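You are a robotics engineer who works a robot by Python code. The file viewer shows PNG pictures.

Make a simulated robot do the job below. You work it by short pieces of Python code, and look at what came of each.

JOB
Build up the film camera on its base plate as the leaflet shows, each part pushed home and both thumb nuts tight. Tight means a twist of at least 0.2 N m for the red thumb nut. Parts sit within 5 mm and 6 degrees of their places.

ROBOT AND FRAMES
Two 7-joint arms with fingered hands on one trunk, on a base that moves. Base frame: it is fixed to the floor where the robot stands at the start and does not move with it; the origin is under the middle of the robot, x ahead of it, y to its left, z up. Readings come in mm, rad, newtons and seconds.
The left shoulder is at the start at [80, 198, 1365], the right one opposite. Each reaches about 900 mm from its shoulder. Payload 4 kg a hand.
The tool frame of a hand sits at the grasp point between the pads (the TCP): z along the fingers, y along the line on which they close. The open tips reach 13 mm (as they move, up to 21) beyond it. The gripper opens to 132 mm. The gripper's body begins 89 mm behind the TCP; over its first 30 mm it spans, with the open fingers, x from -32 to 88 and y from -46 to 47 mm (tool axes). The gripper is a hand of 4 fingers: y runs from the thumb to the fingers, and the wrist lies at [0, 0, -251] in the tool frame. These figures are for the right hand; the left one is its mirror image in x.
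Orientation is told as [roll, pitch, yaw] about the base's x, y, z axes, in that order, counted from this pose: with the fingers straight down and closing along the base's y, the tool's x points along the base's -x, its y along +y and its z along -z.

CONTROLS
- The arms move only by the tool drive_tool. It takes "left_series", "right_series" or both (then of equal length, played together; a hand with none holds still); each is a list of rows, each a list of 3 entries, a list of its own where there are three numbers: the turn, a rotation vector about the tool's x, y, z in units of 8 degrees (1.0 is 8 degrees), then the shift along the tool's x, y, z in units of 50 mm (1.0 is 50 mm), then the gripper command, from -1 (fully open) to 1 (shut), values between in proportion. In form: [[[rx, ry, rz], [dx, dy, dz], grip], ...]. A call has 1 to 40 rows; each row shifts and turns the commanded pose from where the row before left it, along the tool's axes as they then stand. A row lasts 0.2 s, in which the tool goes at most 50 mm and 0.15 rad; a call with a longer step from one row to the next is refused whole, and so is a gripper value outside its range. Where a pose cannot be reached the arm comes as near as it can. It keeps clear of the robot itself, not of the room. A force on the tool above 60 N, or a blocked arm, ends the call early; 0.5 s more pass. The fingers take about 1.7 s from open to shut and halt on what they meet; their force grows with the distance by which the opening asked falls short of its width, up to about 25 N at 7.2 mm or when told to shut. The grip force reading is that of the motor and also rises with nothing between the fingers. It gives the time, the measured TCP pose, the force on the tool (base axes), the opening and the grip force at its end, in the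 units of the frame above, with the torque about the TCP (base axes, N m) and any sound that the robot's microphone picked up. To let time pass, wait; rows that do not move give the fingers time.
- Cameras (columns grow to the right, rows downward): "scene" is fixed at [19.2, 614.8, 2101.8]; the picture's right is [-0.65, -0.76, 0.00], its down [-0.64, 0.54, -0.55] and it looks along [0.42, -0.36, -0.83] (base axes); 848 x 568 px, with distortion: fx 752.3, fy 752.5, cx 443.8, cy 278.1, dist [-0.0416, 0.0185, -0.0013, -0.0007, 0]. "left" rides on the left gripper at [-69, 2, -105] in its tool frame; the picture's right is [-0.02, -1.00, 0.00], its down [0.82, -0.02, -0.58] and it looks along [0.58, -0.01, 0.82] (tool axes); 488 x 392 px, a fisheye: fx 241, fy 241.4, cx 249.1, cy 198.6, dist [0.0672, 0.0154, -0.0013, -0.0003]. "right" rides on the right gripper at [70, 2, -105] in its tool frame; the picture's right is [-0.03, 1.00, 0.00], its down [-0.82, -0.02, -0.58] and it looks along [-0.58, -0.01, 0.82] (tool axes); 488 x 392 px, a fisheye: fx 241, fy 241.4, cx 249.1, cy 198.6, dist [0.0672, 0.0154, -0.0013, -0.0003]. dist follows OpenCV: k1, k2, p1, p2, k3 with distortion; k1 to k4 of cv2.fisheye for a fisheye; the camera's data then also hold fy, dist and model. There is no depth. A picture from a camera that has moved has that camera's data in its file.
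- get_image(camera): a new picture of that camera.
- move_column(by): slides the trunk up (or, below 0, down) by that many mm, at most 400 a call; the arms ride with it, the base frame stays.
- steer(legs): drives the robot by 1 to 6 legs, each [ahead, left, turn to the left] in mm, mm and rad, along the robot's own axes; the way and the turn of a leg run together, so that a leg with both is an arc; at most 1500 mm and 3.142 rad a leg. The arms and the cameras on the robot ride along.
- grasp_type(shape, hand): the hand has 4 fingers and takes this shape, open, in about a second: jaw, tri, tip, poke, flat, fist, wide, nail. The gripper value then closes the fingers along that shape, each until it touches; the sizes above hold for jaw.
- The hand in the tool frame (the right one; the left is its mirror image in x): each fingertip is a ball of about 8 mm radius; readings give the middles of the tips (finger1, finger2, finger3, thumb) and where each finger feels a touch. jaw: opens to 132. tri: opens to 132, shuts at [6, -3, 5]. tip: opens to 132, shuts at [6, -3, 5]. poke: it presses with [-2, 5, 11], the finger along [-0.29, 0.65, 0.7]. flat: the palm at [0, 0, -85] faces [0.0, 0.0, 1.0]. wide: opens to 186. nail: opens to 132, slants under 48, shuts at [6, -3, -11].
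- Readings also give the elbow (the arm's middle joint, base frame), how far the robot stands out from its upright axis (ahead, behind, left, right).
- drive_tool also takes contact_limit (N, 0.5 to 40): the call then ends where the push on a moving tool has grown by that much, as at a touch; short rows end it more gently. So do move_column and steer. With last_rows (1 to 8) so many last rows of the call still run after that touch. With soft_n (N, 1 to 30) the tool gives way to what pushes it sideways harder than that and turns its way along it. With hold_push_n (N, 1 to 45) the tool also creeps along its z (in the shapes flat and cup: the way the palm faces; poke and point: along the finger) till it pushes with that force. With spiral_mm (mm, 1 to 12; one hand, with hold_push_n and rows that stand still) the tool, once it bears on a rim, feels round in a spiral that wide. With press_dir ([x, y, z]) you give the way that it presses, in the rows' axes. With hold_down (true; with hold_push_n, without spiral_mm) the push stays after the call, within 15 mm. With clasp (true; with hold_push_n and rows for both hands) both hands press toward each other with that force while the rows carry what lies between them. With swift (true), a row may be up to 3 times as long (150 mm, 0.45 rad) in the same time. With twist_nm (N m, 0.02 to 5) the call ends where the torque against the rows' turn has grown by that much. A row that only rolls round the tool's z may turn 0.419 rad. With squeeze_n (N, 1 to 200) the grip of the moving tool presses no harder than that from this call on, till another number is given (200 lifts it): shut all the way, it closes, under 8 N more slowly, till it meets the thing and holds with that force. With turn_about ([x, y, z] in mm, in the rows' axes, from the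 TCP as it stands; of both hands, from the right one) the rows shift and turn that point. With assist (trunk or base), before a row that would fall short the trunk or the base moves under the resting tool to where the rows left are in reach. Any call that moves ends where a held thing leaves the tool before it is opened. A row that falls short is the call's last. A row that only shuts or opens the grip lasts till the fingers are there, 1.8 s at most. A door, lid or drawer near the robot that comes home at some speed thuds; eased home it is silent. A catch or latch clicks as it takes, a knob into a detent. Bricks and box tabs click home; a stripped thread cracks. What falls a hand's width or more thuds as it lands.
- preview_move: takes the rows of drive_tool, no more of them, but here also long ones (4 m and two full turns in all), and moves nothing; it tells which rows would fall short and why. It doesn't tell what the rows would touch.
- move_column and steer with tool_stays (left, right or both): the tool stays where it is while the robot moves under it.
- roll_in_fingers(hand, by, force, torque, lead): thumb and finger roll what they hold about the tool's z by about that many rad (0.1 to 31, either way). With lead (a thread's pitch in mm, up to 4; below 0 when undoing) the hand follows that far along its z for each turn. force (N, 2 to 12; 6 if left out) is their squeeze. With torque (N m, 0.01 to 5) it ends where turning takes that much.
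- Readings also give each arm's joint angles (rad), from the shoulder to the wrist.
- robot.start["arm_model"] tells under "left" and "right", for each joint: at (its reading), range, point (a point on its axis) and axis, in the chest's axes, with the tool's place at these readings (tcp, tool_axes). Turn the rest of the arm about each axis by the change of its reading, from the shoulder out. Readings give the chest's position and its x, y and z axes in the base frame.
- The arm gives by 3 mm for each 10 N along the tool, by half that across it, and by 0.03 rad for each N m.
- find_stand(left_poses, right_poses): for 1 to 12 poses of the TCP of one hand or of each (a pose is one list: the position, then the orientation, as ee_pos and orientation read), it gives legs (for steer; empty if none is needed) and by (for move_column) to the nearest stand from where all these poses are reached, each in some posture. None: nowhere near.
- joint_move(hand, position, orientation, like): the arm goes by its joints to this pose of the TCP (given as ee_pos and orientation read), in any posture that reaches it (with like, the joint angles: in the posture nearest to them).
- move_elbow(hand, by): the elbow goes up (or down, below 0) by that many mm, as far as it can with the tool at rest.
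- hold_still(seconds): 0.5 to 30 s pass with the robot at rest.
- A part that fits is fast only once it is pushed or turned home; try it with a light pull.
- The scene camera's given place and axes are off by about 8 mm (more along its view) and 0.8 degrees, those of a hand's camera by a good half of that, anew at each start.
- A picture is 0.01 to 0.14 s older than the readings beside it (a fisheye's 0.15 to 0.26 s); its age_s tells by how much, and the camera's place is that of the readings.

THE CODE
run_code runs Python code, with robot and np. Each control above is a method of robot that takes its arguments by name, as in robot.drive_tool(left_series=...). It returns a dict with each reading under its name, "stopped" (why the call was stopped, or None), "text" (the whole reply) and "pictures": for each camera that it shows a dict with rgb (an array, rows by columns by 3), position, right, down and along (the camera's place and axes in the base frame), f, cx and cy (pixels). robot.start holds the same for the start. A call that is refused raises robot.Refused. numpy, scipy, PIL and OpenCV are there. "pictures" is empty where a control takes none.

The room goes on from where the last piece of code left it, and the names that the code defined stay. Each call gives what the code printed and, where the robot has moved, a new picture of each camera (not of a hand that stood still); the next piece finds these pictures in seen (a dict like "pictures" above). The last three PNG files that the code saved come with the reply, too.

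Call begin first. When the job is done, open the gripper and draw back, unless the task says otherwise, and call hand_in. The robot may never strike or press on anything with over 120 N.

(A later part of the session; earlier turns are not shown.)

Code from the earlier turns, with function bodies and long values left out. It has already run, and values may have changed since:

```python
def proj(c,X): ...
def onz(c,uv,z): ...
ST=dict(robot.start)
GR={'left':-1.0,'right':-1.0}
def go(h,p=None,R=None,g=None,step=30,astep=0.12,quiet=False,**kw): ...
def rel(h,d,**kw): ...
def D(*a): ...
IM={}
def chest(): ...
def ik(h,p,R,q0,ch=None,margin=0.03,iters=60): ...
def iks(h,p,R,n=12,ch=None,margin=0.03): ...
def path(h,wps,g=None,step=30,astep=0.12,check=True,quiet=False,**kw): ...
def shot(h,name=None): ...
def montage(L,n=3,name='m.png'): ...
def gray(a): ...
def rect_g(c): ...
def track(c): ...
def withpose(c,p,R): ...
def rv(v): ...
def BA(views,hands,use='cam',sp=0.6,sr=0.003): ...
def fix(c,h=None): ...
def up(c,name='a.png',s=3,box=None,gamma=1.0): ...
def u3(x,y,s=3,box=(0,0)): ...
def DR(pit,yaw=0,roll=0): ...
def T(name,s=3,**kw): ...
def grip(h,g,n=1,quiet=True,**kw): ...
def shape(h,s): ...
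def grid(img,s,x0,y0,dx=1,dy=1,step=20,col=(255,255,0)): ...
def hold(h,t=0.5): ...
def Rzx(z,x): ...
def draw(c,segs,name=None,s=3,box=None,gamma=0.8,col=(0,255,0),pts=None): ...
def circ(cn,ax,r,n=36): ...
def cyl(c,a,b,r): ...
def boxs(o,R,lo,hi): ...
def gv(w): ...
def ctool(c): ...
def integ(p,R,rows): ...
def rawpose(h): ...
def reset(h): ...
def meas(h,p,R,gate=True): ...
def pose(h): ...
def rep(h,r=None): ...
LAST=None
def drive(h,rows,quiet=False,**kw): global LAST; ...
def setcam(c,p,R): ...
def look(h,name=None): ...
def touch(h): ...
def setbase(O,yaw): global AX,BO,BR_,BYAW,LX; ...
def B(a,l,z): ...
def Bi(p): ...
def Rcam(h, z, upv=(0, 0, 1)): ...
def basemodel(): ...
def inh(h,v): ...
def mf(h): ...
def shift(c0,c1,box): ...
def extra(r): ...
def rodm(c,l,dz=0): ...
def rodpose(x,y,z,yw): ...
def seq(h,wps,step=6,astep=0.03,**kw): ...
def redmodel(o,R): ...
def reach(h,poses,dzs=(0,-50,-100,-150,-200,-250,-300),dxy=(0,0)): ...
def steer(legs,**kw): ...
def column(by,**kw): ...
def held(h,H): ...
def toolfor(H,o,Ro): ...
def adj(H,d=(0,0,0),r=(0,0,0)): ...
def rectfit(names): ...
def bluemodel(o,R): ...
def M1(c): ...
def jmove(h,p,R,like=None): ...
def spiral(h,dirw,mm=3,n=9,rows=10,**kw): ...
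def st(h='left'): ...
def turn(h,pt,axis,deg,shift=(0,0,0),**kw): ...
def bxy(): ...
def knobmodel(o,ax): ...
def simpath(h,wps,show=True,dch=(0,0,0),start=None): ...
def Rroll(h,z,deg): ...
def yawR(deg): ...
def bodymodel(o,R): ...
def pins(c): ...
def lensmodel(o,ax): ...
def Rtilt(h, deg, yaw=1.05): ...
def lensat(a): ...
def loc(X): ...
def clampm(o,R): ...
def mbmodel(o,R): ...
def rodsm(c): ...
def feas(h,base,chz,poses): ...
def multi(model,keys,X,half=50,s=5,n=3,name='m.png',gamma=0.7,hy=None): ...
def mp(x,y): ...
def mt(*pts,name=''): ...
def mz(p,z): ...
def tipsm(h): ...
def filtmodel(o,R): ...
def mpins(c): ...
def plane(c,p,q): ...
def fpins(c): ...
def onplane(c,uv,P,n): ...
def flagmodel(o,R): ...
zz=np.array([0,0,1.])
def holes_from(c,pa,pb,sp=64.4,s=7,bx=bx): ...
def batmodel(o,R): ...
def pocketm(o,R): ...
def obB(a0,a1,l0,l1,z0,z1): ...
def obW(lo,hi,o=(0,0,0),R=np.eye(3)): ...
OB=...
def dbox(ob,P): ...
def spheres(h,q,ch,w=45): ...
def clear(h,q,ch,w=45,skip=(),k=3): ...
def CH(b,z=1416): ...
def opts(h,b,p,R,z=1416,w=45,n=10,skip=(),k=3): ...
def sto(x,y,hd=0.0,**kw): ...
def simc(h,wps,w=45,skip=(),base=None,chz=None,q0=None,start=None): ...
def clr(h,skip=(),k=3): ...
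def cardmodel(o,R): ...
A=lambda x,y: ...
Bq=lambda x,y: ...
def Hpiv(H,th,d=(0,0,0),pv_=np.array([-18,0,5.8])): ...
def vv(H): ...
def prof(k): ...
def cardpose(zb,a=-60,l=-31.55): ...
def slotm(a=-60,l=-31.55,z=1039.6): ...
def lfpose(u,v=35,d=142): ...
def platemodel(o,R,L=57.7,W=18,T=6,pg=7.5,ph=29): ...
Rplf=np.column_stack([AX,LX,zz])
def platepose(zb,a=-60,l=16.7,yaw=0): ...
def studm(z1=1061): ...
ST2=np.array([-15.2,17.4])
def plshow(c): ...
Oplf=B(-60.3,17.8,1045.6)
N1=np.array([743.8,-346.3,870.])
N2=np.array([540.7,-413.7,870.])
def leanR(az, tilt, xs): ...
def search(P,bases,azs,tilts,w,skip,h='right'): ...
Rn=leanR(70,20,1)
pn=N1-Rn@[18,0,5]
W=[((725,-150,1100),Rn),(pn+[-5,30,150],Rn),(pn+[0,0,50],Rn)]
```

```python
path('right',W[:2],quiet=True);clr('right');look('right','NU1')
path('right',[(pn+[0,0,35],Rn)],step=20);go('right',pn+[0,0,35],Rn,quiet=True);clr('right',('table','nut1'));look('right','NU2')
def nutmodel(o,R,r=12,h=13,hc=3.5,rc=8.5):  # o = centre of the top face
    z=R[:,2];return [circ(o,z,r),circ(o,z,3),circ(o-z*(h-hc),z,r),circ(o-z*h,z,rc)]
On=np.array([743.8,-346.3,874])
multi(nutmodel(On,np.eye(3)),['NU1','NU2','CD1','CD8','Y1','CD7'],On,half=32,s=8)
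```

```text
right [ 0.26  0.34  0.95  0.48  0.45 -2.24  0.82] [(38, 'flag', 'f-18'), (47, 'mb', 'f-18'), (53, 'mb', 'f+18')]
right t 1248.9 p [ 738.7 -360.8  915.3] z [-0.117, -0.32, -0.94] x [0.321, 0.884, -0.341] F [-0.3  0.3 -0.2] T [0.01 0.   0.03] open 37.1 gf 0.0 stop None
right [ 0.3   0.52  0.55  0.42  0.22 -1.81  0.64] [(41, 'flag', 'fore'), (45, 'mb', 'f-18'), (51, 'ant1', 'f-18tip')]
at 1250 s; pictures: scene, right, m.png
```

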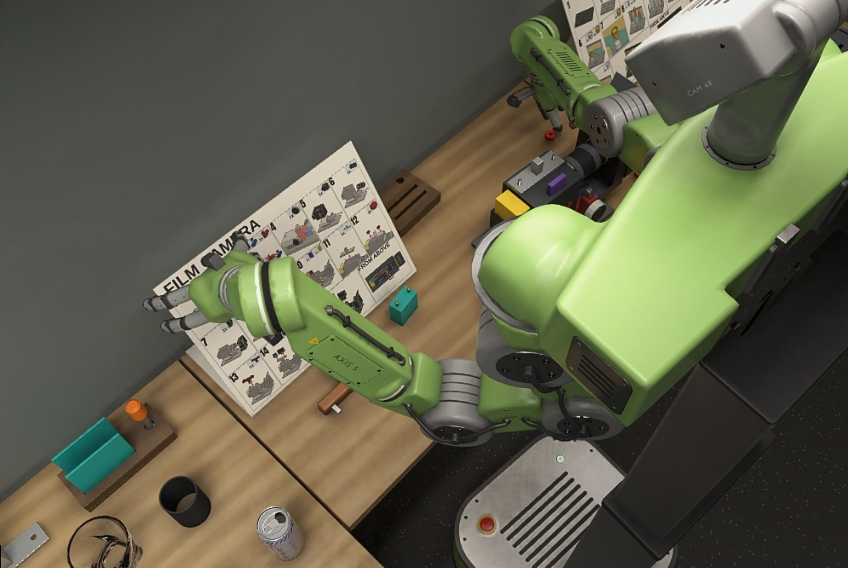

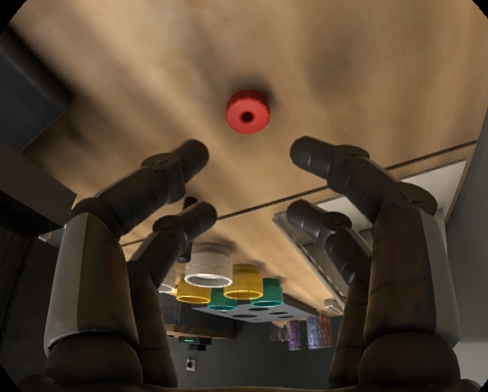

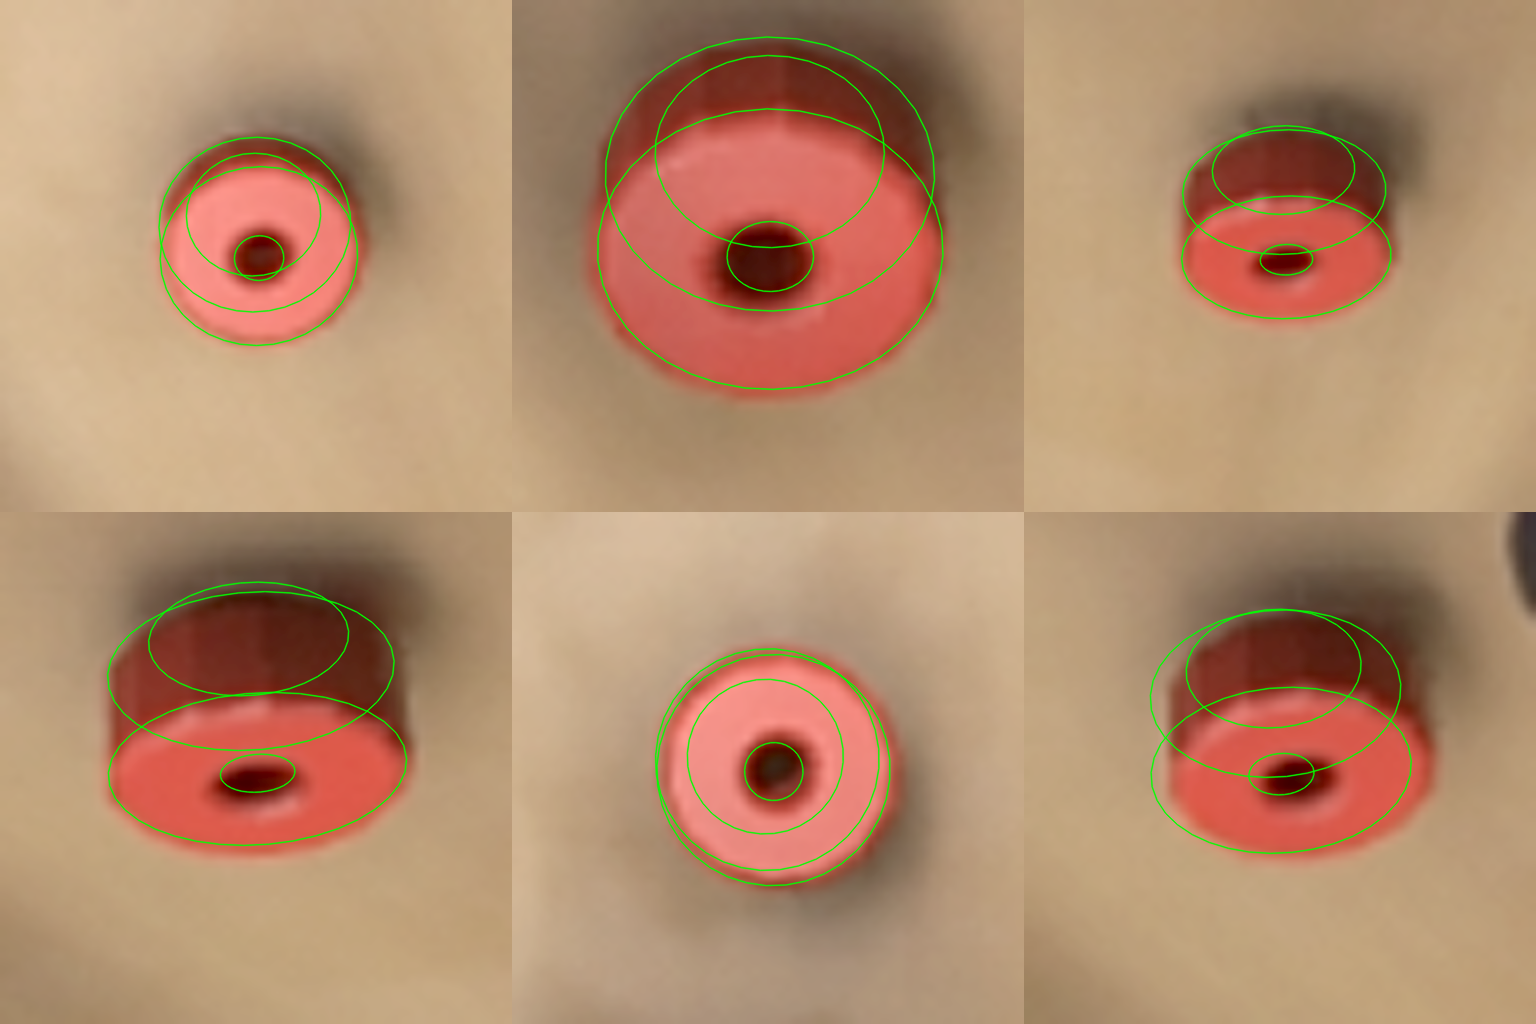

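```python
def nutmodel(o,R,r=12.3,h=14,hc=4,rc=8.5):
    z=R[:,2];return [circ(o,z,r),circ(o,z,3.2),circ(o-z*(h-hc),z,r),circ(o-z*h,z,rc)]
On=np.array([743.7,-346.5,874.9]);pn=On-[0,0,4.7]-Rn@[18,0,5.3]
go('right',pn+[0,0,12],Rn,step=10,quiet=True);go('right',pn,Rn,step=3,contact_limit=2.5);go('right',pn,Rn,quiet=True);mf('right');clr('right',('table','nut1'))
c=look('right','NU3');a1=draw(c,nutmodel(On,np.eye(3)),None,6,(195,100,295,200),0.7)
grip('right',gv(17),3,squeeze_n=7);rep('right');print(touch('right'))
grip('right',gv(12),3);rep('right');print(touch('right'))
c=look('right','NU4');p,R=pose('right');Hn=(R.T@(On-p),R.T@np.eye(3));print(Hn[0]);a2=draw(c,nutmodel(On,np.eye(3)),None,6,(195,100,295,200),0.7)
rel('right',[0,0,15],step=5);c=look('right','NU5');a3=draw(c,nutmodel(*held('right',Hn)),None,6,(195,100,295,200),0.7);montage([a1,a2,a3],3);print(touch('right'))
```

```text
right t 1253.2 p [ 739.1 -359.9  880.8] z [-0.113, -0.322, -0.94] x [0.322, 0.883, -0.341] F [0.7 0.4 0.6] T [-0.01 -0.03 -0.01] open 38.8 gf 0.1 stop stopped in row 4 (right hand): the force on the tool changed by as much as was asked; the commanded pose now lies on the row's line, as far along as the tool got
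meanF [ 0.02 -0.07  0.12] T [-0.04  0.   -0.01] B [178.6 159.5 881.7]
right [ 0.3   0.58  0.42  0.39  0.16 -1.69  0.62] [(31, 'flag', 'fore'), (43, 'mb', 'f-18'), (43, 'tabs', 'fore')]
right t 1256.0 p [ 737.5 -361.1  881.4] z [-0.114, -0.322, -0.94] x [0.321, 0.883, -0.341] F [-0.3  0.7  0.4] T [0.   0.   0.02] open 18.2 gf 6.8 stop None
{'right_touch': [[16.9, 11.1, 4.6], None, None, [19.0, -11.8, 5.0]]}
right t 1256.8 p [ 737.5 -361.1  881.6] z [-0.114, -0.321, -0.94] x [0.321, 0.883, -0.341] F [-0.2  0.9  0.9] T [ 0.01  0.08 -0.02] open 18.2 gf 7.0 stop None
{'right_touch': [[18.5, 11.2, 4.9], None, None, [18.8, -12.0, 4.9]]}
[17.13  1.05  0.58]
right t 1258.6 p [ 737.3 -361.1  896.5] z [-0.123, -0.323, -0.938] x [0.319, 0.883, -0.345] F [0.1 0.1 1. ] T [ 0.   -0.01  0.02] open 18.0 gf 6.7 stop None
{'right_touch': [[17.6, 10.8, 5.8], None, None, [18.4, -12.1, 4.8]]}
at 1259 s; pictures: scene, right, m.png
```

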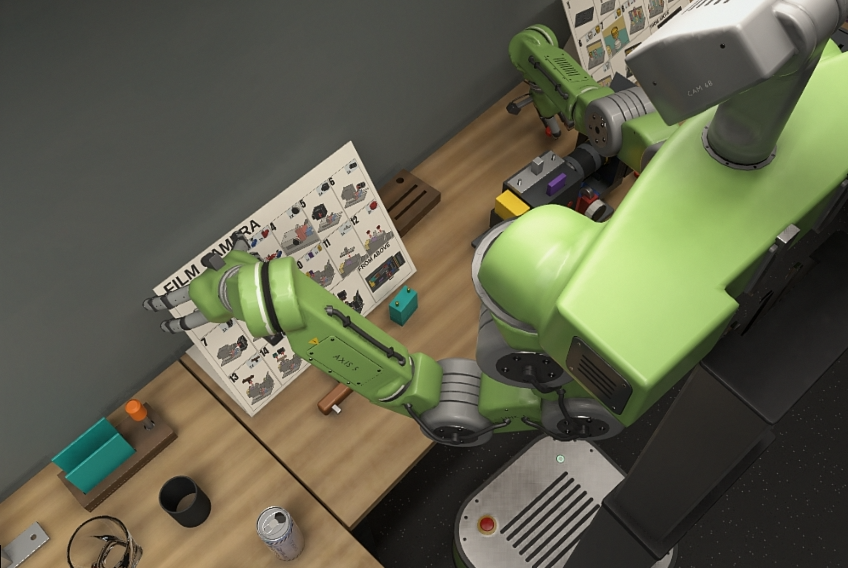

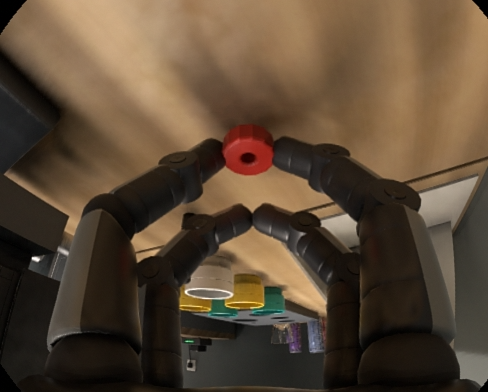

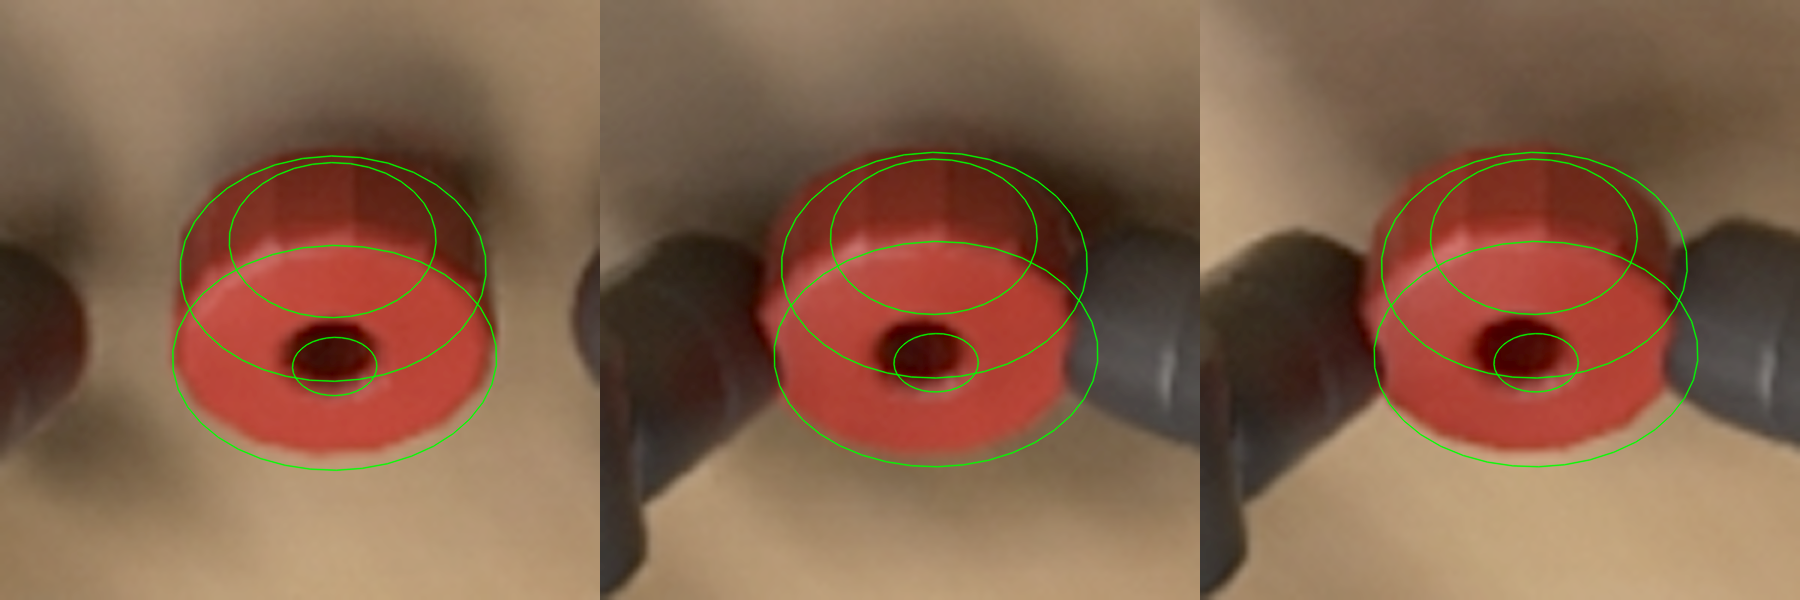

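```python
Hn=(Hn[0]+[0.7,-1.3,0.3],Hn[1])
Rn2=leanR(90,20,1)
Ro2=Rn2@Hn[1];print(np.round(Ro2[:,2],3))
pd=np.array([690,0,874.9])-Rn2@Hn[0]
W=[(pn+[0,15,50],Rn),((725,-250,940),Rn2),((705,-100,930),Rn2),(pd+[0,0,10],Rn2)];simc('right',W,20,('table','nut1'))
```

```text
[0. 0. 1.]
[ 0.27  0.46  0.64  0.43  0.26 -1.89  0.69] err 0.0 m6 1.82 [(47, 'flag', 'fore'), (50, 'mb', 'f-18'), (56, 'stud2', 'fore')]
[ 0.1   0.08  0.92  0.66  0.31 -1.99  0.53] err 0.0 m6 1.94 [(32, 'card', 'fore'), (34, 'peg', 'fore'), (41, 'mb', 'f-18')]
[-0.22  0.02  0.99  0.62  0.37 -2.1   0.91] err 0.0 m6 2.02 [(31, 'body', 'f-18'), (32, 'body', 'f+18'), (32, 'card', 'fore')]
[-0.4   0.12  0.87  0.52  0.35 -2.02  1.07] err 0.0 m6 2.02 [(25, 'bat', 'f-18'), (25, 'bp', 'f+18tip'), (25, 'stand', 'f+18')]
at 1259 s; pictures: none, as the robot has not moved
```

```python
W=[(pn+[0,15,60],Rn),((725,-250,990),Rn2),((705,-90,990),Rn2),(pd+[0,0,40],Rn2),(pd+[0,0,8],Rn2)];path('right',W,step=22);clr('right',('table',));print(touch('right'))
go('right',pd+[0,0,-4],Rn2,step=2,contact_limit=2);mf('right');On=held('right',Hn)[0];print(On)
grip('right',gv(40),2,squeeze_n=200);rel('right',[0,0,30],step=10,quiet=True)
Rv0=D(0,0,-88.95);On[2]=874.6;pn=On-[0,0,4.5]-Rv0@[18,0,5.3]
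go('right',pn+[0,0,25],Rv0,quiet=True);go('right',pn+[0,0,25],Rv0);c=look('right','NU6');clr('right',('table',))
multi(nutmodel(On,np.eye(3)),['NU6'],On,half=40,s=8,n=1)
```

```text
right t 1264.7 p [690.1 -16.1 890.5] z [0.0, -0.342, -0.94] x [0.002, 0.94, -0.342] F [ 0.2 -0.4 -0.6] T [-0.02  0.03  0.02] open 17.3 gf 7.5 stop None
right [-0.4   0.1   0.92  0.49  0.34 -2.01  1.06] [(26, 'bat', 'f-18'), (26, 'bp', 'f+18tip'), (27, 'bp', 'f+18')]
{'right_touch': [[18.0, 10.0, 5.0], None, None, [18.9, -13.1, 4.5]]}
right t 1266.8 p [692.9 -15.8 882.2] z [0.001, -0.342, -0.94] x [0.005, 0.94, -0.342] F [-0.1  0.2  0.2] T [-0.01  0.01  0.03] open 17.3 gf 7.1 stop stopped in row 7 (right hand): the force on the tool changed by as much as was asked; the commanded pose now lies on the row's line, as far along as the tool got
meanF [-0.2   0.04  0.99] T [0.02 0.   0.  ] B [-167.3  120.7  882.2]
[692.72   0.65 875.25]
right t 1271.5 p [692.4 -17.2 900.4] z [-0.001, -0.001, -1.0] x [-0.014, 1.0, -0.001] F [ 0.8 -0.9  0.5] T [-0.04  0.01  0.02] open 38.9 gf 0.1 stop None
right [-0.22 -0.04  1.04  0.58  0.62 -1.92  0.82] [(20, 'bat', 'f-18'), (23, 'bp', 'f-18tip'), (24, 'bp2', 'f-18')]
at 1272 s; pictures: scene, right, m.png
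```

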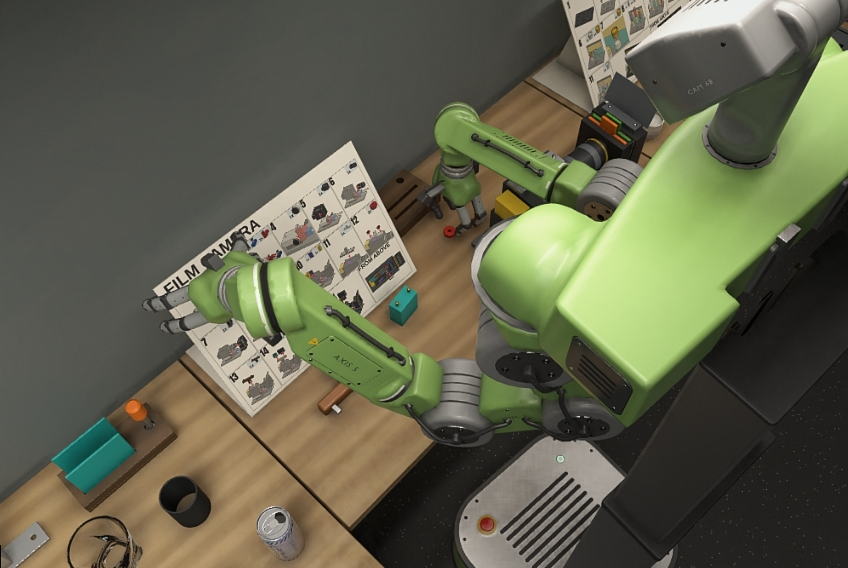

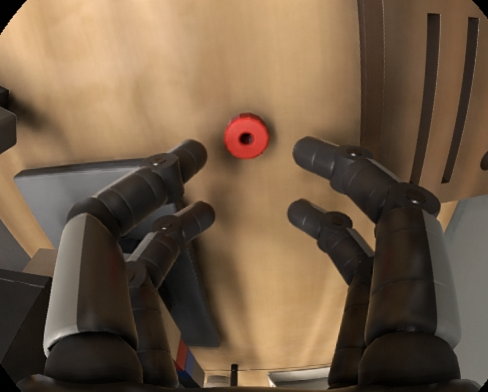

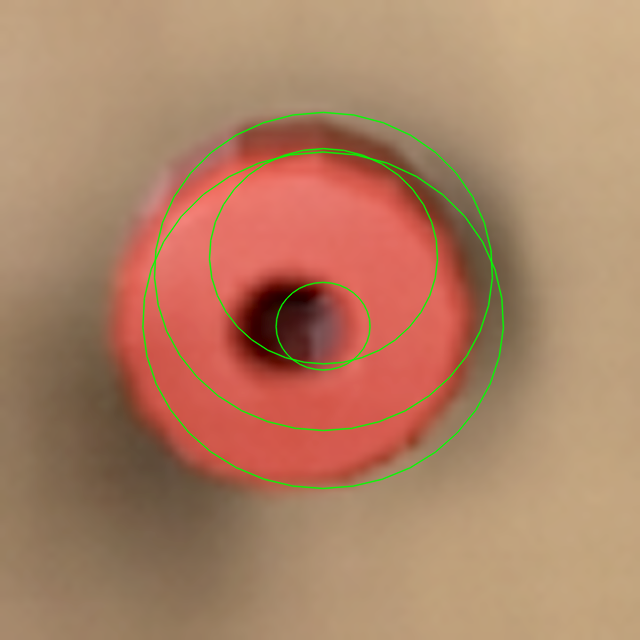

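```python
On=onz(*mp(291,329),874.6);print(On);pn=On-[0,0,4.3]-Rv0@[18,-0.4,5.3]
go('right',pn+[0,0,10],Rv0,step=10,quiet=True);go('right',pn,Rv0,step=2.5,contact_limit=2.5);go('right',pn,Rv0,quiet=True);mf('right')
c=look('right','NU7');a1=draw(c,nutmodel(On,np.eye(3)),None,6,(195,110,295,210),0.7)
grip('right',gv(17),3,squeeze_n=7);grip('right',gv(12),3);rep('right');print(touch('right'))
c=look('right','NU8');p,R=pose('right');Hn=(R.T@(On-p),R.T@np.eye(3));print(Hn[0]);a2=draw(c,nutmodel(On,np.eye(3)),None,6,(195,110,295,210),0.7)
rel('right',[0,0,15],step=5);c=look('right','NU9');a3=draw(c,nutmodel(*held('right',Hn)),None,6,(195,110,295,210),0.7);montage([a1,a2,a3],3);print(touch('right'))
```

```text
[690.56   0.48 874.6 ]
right t 1273.9 p [691.3 -17.7 875.7] z [-0.001, 0.0, -1.0] x [-0.019, 1.0, 0.0] F [ 0.5  0.  -0.7] T [-0.03  0.01  0.02] open 38.9 gf 0.1 stop None
meanF [-0.07 -0.16  0.05] T [ 0.    0.   -0.04] B [-165.4  119.   875.8]
right t 1277.4 p [691.2 -18.1 876.1] z [-0.001, -0.0, -1.0] x [-0.021, 1.0, -0.0] F [-0.4  0.  -0.1] T [ 0.   -0.04 -0.02] open 19.1 gf 7.5 stop None
{'right_touch': [[17.6, 12.3, 5.0], None, None, [18.7, -10.9, 5.1]]}
[18.62 -0.09  1.61]
right t 1278.8 p [691.4 -18.  891.2] z [-0.001, -0.0, -1.0] x [-0.021, 1.0, -0.0] F [-0.1  0.5 -0.7] T [ 0.01  0.01 -0.01] open 19.1 gf 7.1 stop None
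{'right_touch': [[17.9, 11.8, 4.3], None, None, [17.6, -11.5, 5.1]]}
at 1279 s; pictures: scene, right, m.png
```

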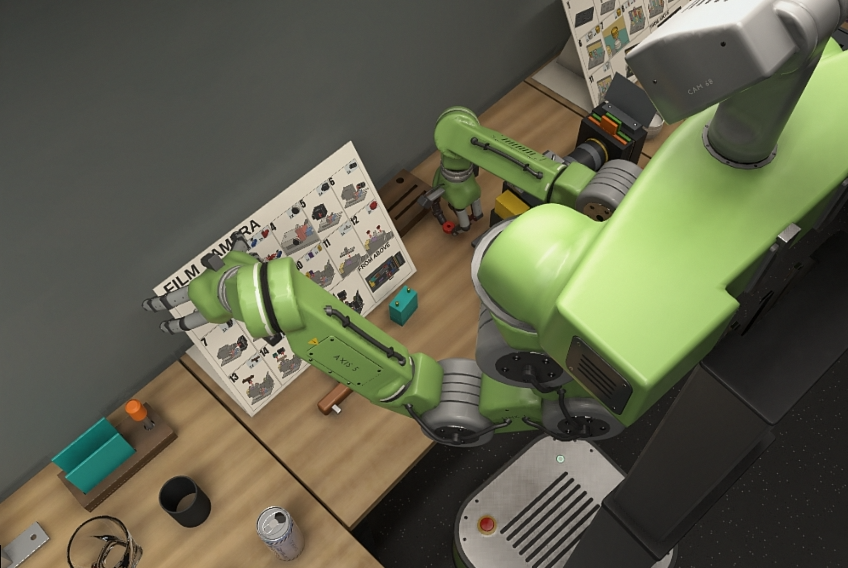

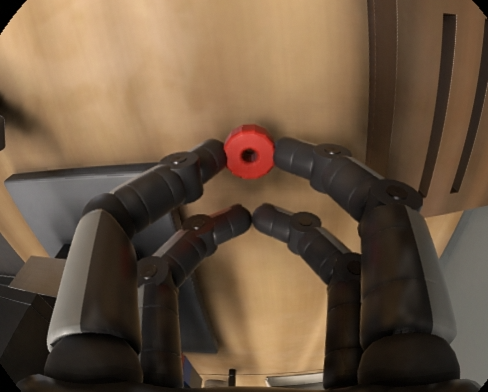

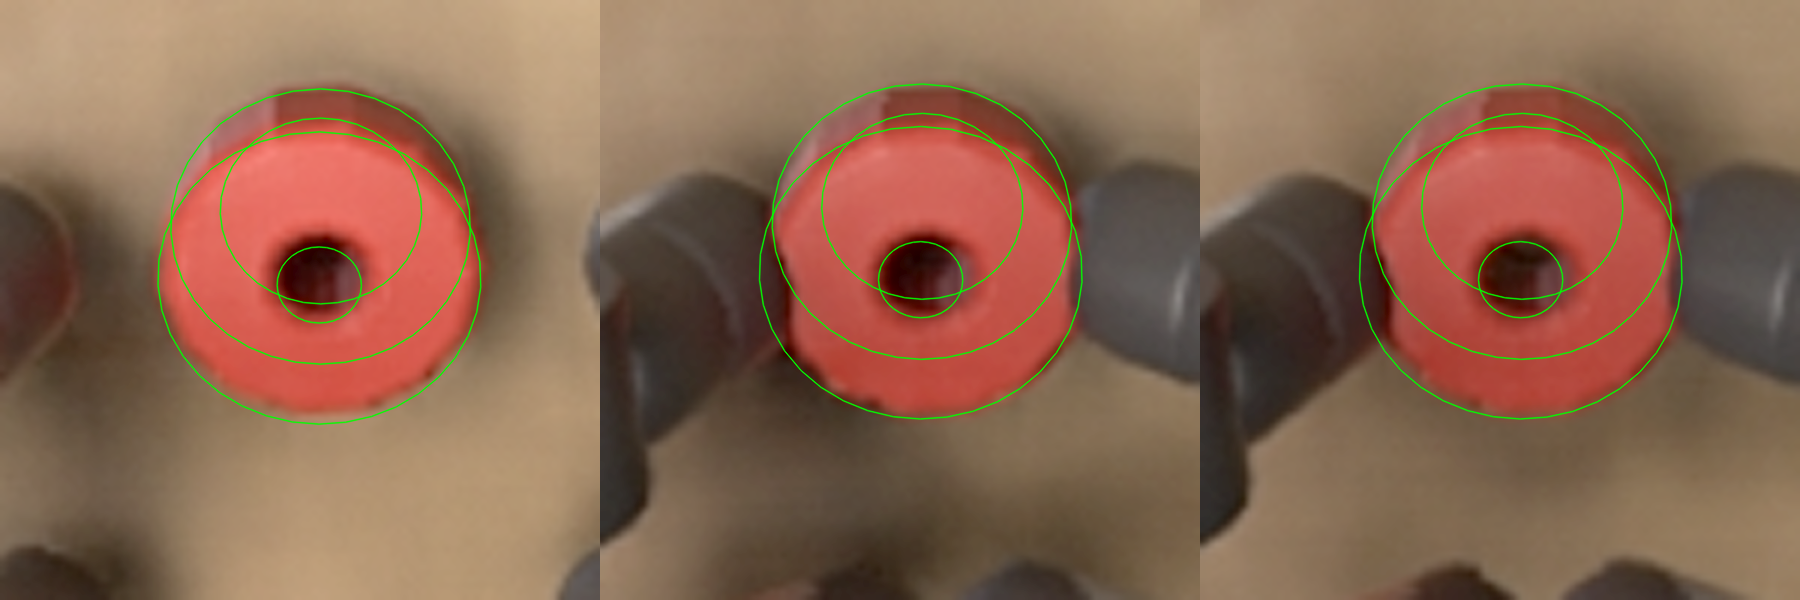

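```python
Hn=(Hn[0]+[0.2,0.2,0],Hn[1])
path('right',[((700,-15,960),Rv0),((700,-10,1120),Rv0)],step=25,quiet=True);print(touch('right'));del OB['nut1']
sto(0,-100);clr('left');clr('right')
def nutpose(S,zb,yaw=-88.95,H=None):
    H=H or Hn;R=D(0,0,yaw);return B(S[0],S[1],zb+14)-R@H[0],R
W=[nutpose(ST2+[25,0],1085),nutpose(ST2+[25,0],1063)];simc('right',W,20);path('right',W,step=15,quiet=True);go('right',*W[-1]);c=look('right','NU10')
draw(c,studm()+platemodel(Oplf,Rplf)+nutmodel(*held('right',Hn)),'a.png',6,(170,20,330,200),0.8)
```

```text
{'right_touch': [[18.0, 11.2, 4.5], None, None, [17.8, -10.6, 4.6]]}
base [-1.7, -100.4, 0.003] chest [-2.5, -102.4, 1411.8] stop None
left t 1284.2 p [ 472.7  310.2 1244.6] z [0.751, 0.102, -0.652] x [0.648, 0.077, 0.758] F [-0.1 -1.   0.5] T [-0.01 -0.03  0.03] open 130.6 gf 0.0 stop None
right t 1284.2 p [ 532.8 -192.5 1119.1] z [0.005, -0.001, -1.0] x [-0.02, 1.0, -0.001] F [0.1 0.5 0. ] T [ 0.    0.03 -0.03] open 19.1 gf 7.2 stop None
left [ 0.74 -0.48  1.35  1.66  1.21 -2.16 -1.17] [(289, 'can', 'f-18tip'), (295, 'can', 'f-18'), (304, 'ant2', 'f-18tip')]
right [-0.23  0.02  1.6   0.34  1.03 -2.57  1.25] [(48, 'card', 'f+18tip'), (60, 'peg', 'f+18tip'), (60, 'stud2', 'f+18tip')]
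[-0.16  0.33  1.22  0.34  0.94 -2.45  1.09] err 0.0 m6 2.45 [(36, 'stud2', 'f+18tip'), (43, 'tplate', 'f+18tip'), (46, 'card', 'f+18tip')]
[-0.16  0.31  1.17  0.39  0.9  -2.39  1.05] err 0.0 m6 2.39 [(21, 'stud2', 'f+18tip'), (22, 'tplate', 'f+18tip'), (28, 'body', 'f+18tip')]
right t 1286.2 p [ 593.5 -212.9 1078.9] z [-0.001, -0.001, -1.0] x [-0.019, 1.0, -0.001] F [-0.9 -0.2  0.2] T [-0.01 -0.02 -0.02] open 18.9 gf 6.9 stop None
at 1287 s; pictures: scene, right, left, a.png
```

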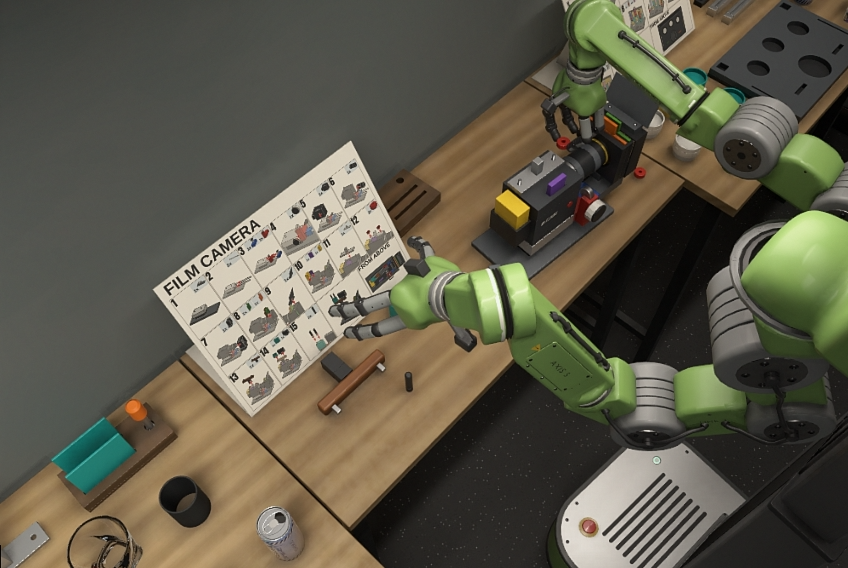

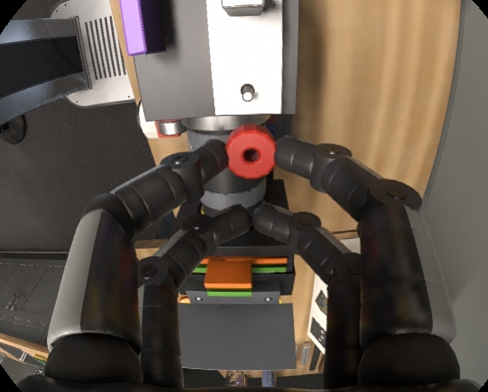

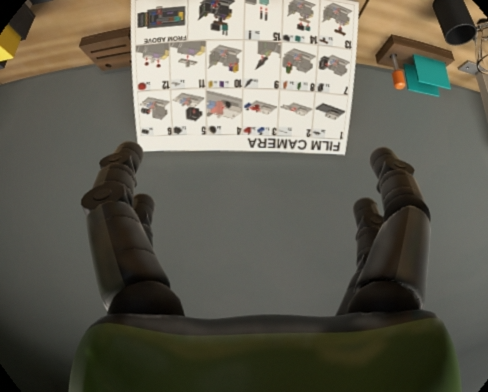

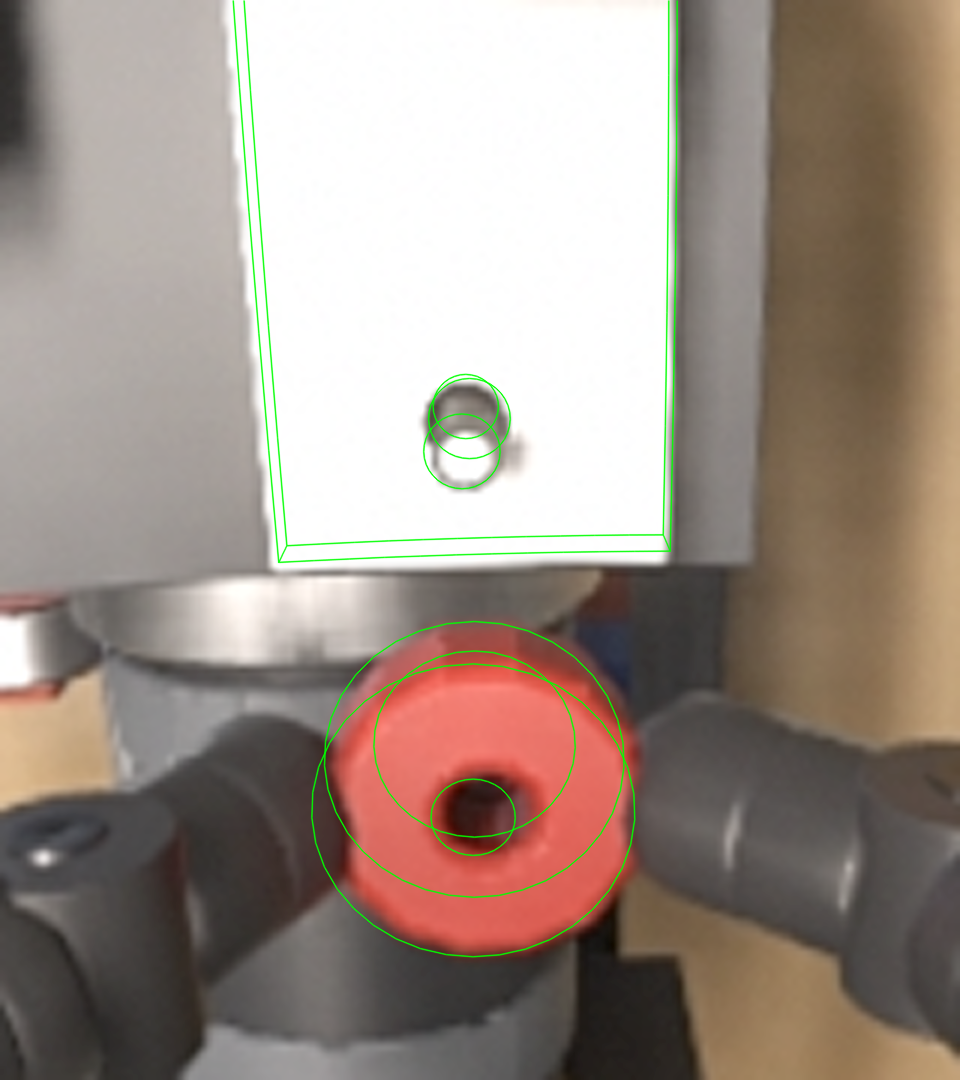

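```python
def nuthole(c,uv,r=11):
    u,v=np.round(uv).astype(int);s=6;a=up(c,None,s,(u-r,v-r,u+r+1,v+r+1)).astype(float)
    red=a[...,0]-0.5*(a[...,1]+a[...,2]);yy,xx=np.mgrid[:a.shape[0],:a.shape[1]];rr=np.hypot(xx-a.shape[1]/2,yy-a.shape[0]/2)/s
    ref=np.median(red[(rr>r-1.5)&(rr<r)]);m=(red<0.62*ref)&(rr<r)
    return np.array([(xx[m].mean()+.5)/s-.5+u-r,(yy[m].mean()+.5)/s-.5+v-r])
def fixHn(c,H):
    o,Ro=held('right',H);uv=nuthole(c,proj(c,o));uv=nuthole(c,uv);X=onz(c,uv,o[2]);p,R=pose('right');return (R.T@(X-p),H[1])
print(Hn[0]);Hn=fixHn(IM['NU10'],Hn);print(Hn[0])
ST2=np.array([-14.8,17.6])
path('right',[nutpose(ST2+[10,0],1065),nutpose(ST2,1064)],step=8,quiet=True);c=look('right','NU11');Hn=fixHn(c,Hn);print(Hn[0]);go('right',*nutpose(ST2,1063),quiet=True)
def nutrep(): o,Ro=held('right',Hn);b=Bi(o);print('nut a,l,bottom',np.round(b-[0,0,14],2),'F',ST['right_force'],'T',ST['right_wrist_torque'],'open',ST['right_opening'])
nutrep()
go('right',*nutpose(ST2,1050),step=1.2,contact_limit=2);mf('right');nutrep()
c=look('right','NU12');draw(c,studm()+nutmodel(*held('right',Hn)),'a.png',8,(195,100,300,200),0.8)
```

```text
[18.82  0.11  1.61]
[19.27  1.08  1.61]
[19.24  1.08  1.61]
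nut a,l,bottom [ -14.94   17.63 1063.15] F [-0.4, 0.2, -0.1] T [-0.03, 0.02, 0.03] open 18.4
right t 1291.5 p [ 593.  -188.9 1069.8] z [-0.001, 0.005, -1.0] x [-0.02, 1.0, 0.005] F [ 0.4  1.5 -0.7] T [-0.03 -0.02  0.01] open 18.4 gf 6.3 stop stopped in row 10 (right hand): the force on the tool changed by as much as was asked; the commanded pose now lies on the row's line, as far along as the tool got
meanF [ 0.32  1.9  -0.35] T [ 0.02  0.02 -0.01] B [   3.9   17.6 1069.8]
nut a,l,bottom [ -15.32   18.67 1054.26] F [-0.4, 1.9, -0.7] T [0.02, 0.02, -0.01] open 18.4
at 1293 s; pictures: scene, right, a.png
```

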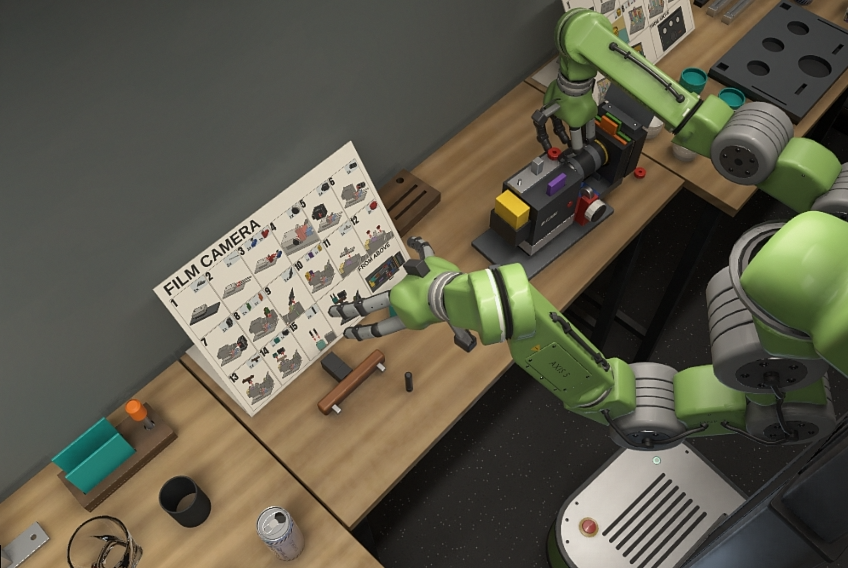

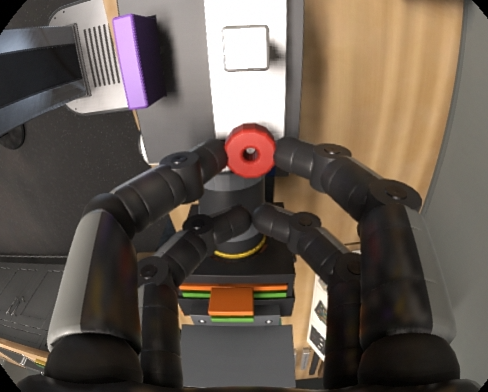

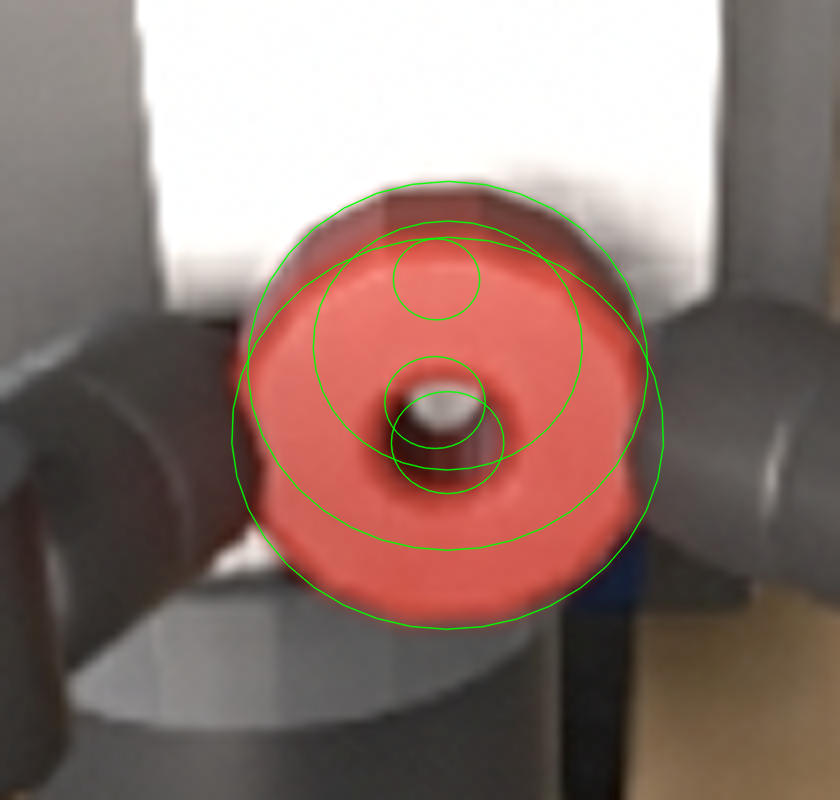

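```python
Hn0=(np.array([18.3,0,1.6]),Hn[1])
q=np.array(ST['right_joint angles'])
for yaw in(-20,-30,-40,-89,-140,-150,-160):
    p,R=nutpose(ST2,1045.6,yaw,Hn0);q1,_,_=ik('right',p,R,q);print(yaw,round(q1[6],2),clear('right',q1,chest(),34,('stud2',),4))
grip('right',GR['right'],6,hold_push_n=3);nutrep();mf('right');nutrep()
```

```text
-20 -0.08 [(-3, 'peg', 'f+18'), (2, 'tplate', 'f+18tip'), (6, 'peg', 'f+18tip'), (8, 'body', 'f+18tip')]
-30 0.08 [(2, 'peg', 'f+18'), (2, 'tplate', 'f+18tip'), (8, 'body', 'f+18tip'), (9, 'peg', 'f+18tip')]
-40 0.24 [(2, 'tplate', 'f+18tip'), (8, 'body', 'f+18tip'), (8, 'peg', 'f+18'), (12, 'peg', 'f+18tip')]
-89 1.04 [(4, 'tplate', 'f+18tip'), (8, 'body', 'f+18tip'), (16, 'card', 'f+18'), (17, 'lens', 'f-18tip')]
-140 1.89 [(2, 'tplate', 'f+18tip'), (8, 'body', 'f+18tip'), (8, 'body', 'f-18tip'), (8, 'peg', 'f+18')]
-150 2.06 [(2, 'peg', 'f+18'), (2, 'tplate', 'f+18tip'), (4, 'card', 'f-18'), (8, 'body', 'f+18tip')]
-160 2.23 [(-4, 'peg', 'f+18'), (-1, 'card', 'f-18'), (2, 'tplate', 'f+18tip'), (3, 'card', 'f-18tip')]
nut a,l,bottom [ -15.03   18.67 1052.23] F [-0.2, 1.9, 2.8] T [0.04, 0.03, 0.01] open 18.6
meanF [0.27 1.5  2.95] T [0.08 0.01 0.01] B [   4.2   17.6 1067.7]
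nut a,l,bottom [ -15.03   18.67 1052.23] F [0.2, 1.4, 3.1] T [0.08, 0.01, 0.01] open 18.6
at 1294 s; pictures: scene
```

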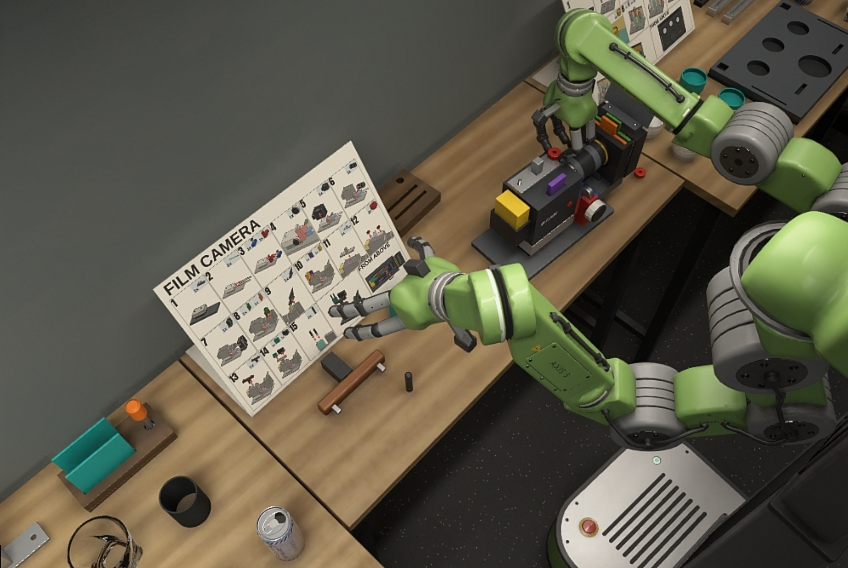

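```python
def yawof(h='right'): 
    R=pose(h)[1];return np.degrees(np.arctan2(-R[1,0],-R[0,0]))
def tauz(S):
    p,R=pose('right');F=np.array(LAST.get('right_mean force',ST['right_force']));Tq=np.array(ST['right_wrist_torque']);r=p-B(S[0],S[1],p[2]);return Tq[2]+np.cross(r/1000,F)[2]
def arc(S,y0,y1,z,H,dstep=7.5):
    n=int(np.ceil(abs(y1-y0)/dstep));o=[]
    for y in np.linspace(y0,y1,n+1)[1:]:
        p,R=nutpose(S,0,y,H);p[2]=z;o.append((p,R))
    return o
def nrep(S,H,tag=''):
    p,R=pose('right');b=Bi(p+R@H[0]);print(tag,'yaw %.0f nut %s F %s tau %.3f open %.1f gf %.1f'%(yawof(),np.round(b-[S[0],S[1],14],1),np.round(LAST.get('right_mean force',ST['right_force']),1),tauz(S),ST['right_opening'],ST['right_grasp_force']),LAST['stopped'] or '')
print(yawof())
z=pose('right')[0][2]
r=path('right',arc(ST2,yawof(),-139,z,Hn0),astep=0.14,check=False,quiet=True,hold_push_n=2.5);nrep(ST2,Hn0)
print(r['text'][:600])
c=look('right','NU13');nrep(ST2,Hn0);draw(c,studm()+nutmodel(*held('right',Hn0)),'a.png',8,(195,100,300,200),0.8)
```

```text
-88.86577833347103
 yaw -139 nut [   0.4   -0.8 1052.3] F [1.1 2.1 2.3] tau 0.023 open 18.6 gf 7.1 
t: 1296.2
left_ee_pos: [474.4, 312.7, 1243.8]
left_orientation: [-0.008, 0.859, -3.022]
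left_force: [-0.5, 0.7, -0.1]
left_wrist_torque: [0.0, 0.02, 0.02]
left_opening: 130.6
left_grasp_force: 0.1
left_shape: jaw
left_fingertips: [[-18.3, 74.4, 4.9], [18.1, 74.1, 5.3], [17.9, -73.5, 5.7], [-19.3, -73.3, 4.6]]
left_joint angles: [0.74, -0.483, 1.347, 1.656, 1.211, -2.162, -1.171]
left_elbow: [134.7, 146.9, 1181.4]
right_ee_pos: [578.0, -182.5, 1068.0]
right_orientation: [0.002, -0.003, -2.43]
right_force: [1.1, 2.1, 2.3]
right_wrist_torque: [0.06, -0.04, 0.04]
right_opening: 18.6
right_grasp_fo
 yaw -139 nut [  -0.3   -1.1 1051.7] F [1.1 2.1 2.2] tau 0.001 open 18.6 gf 7.1
at 1297 s; pictures: scene, right, a.png
```

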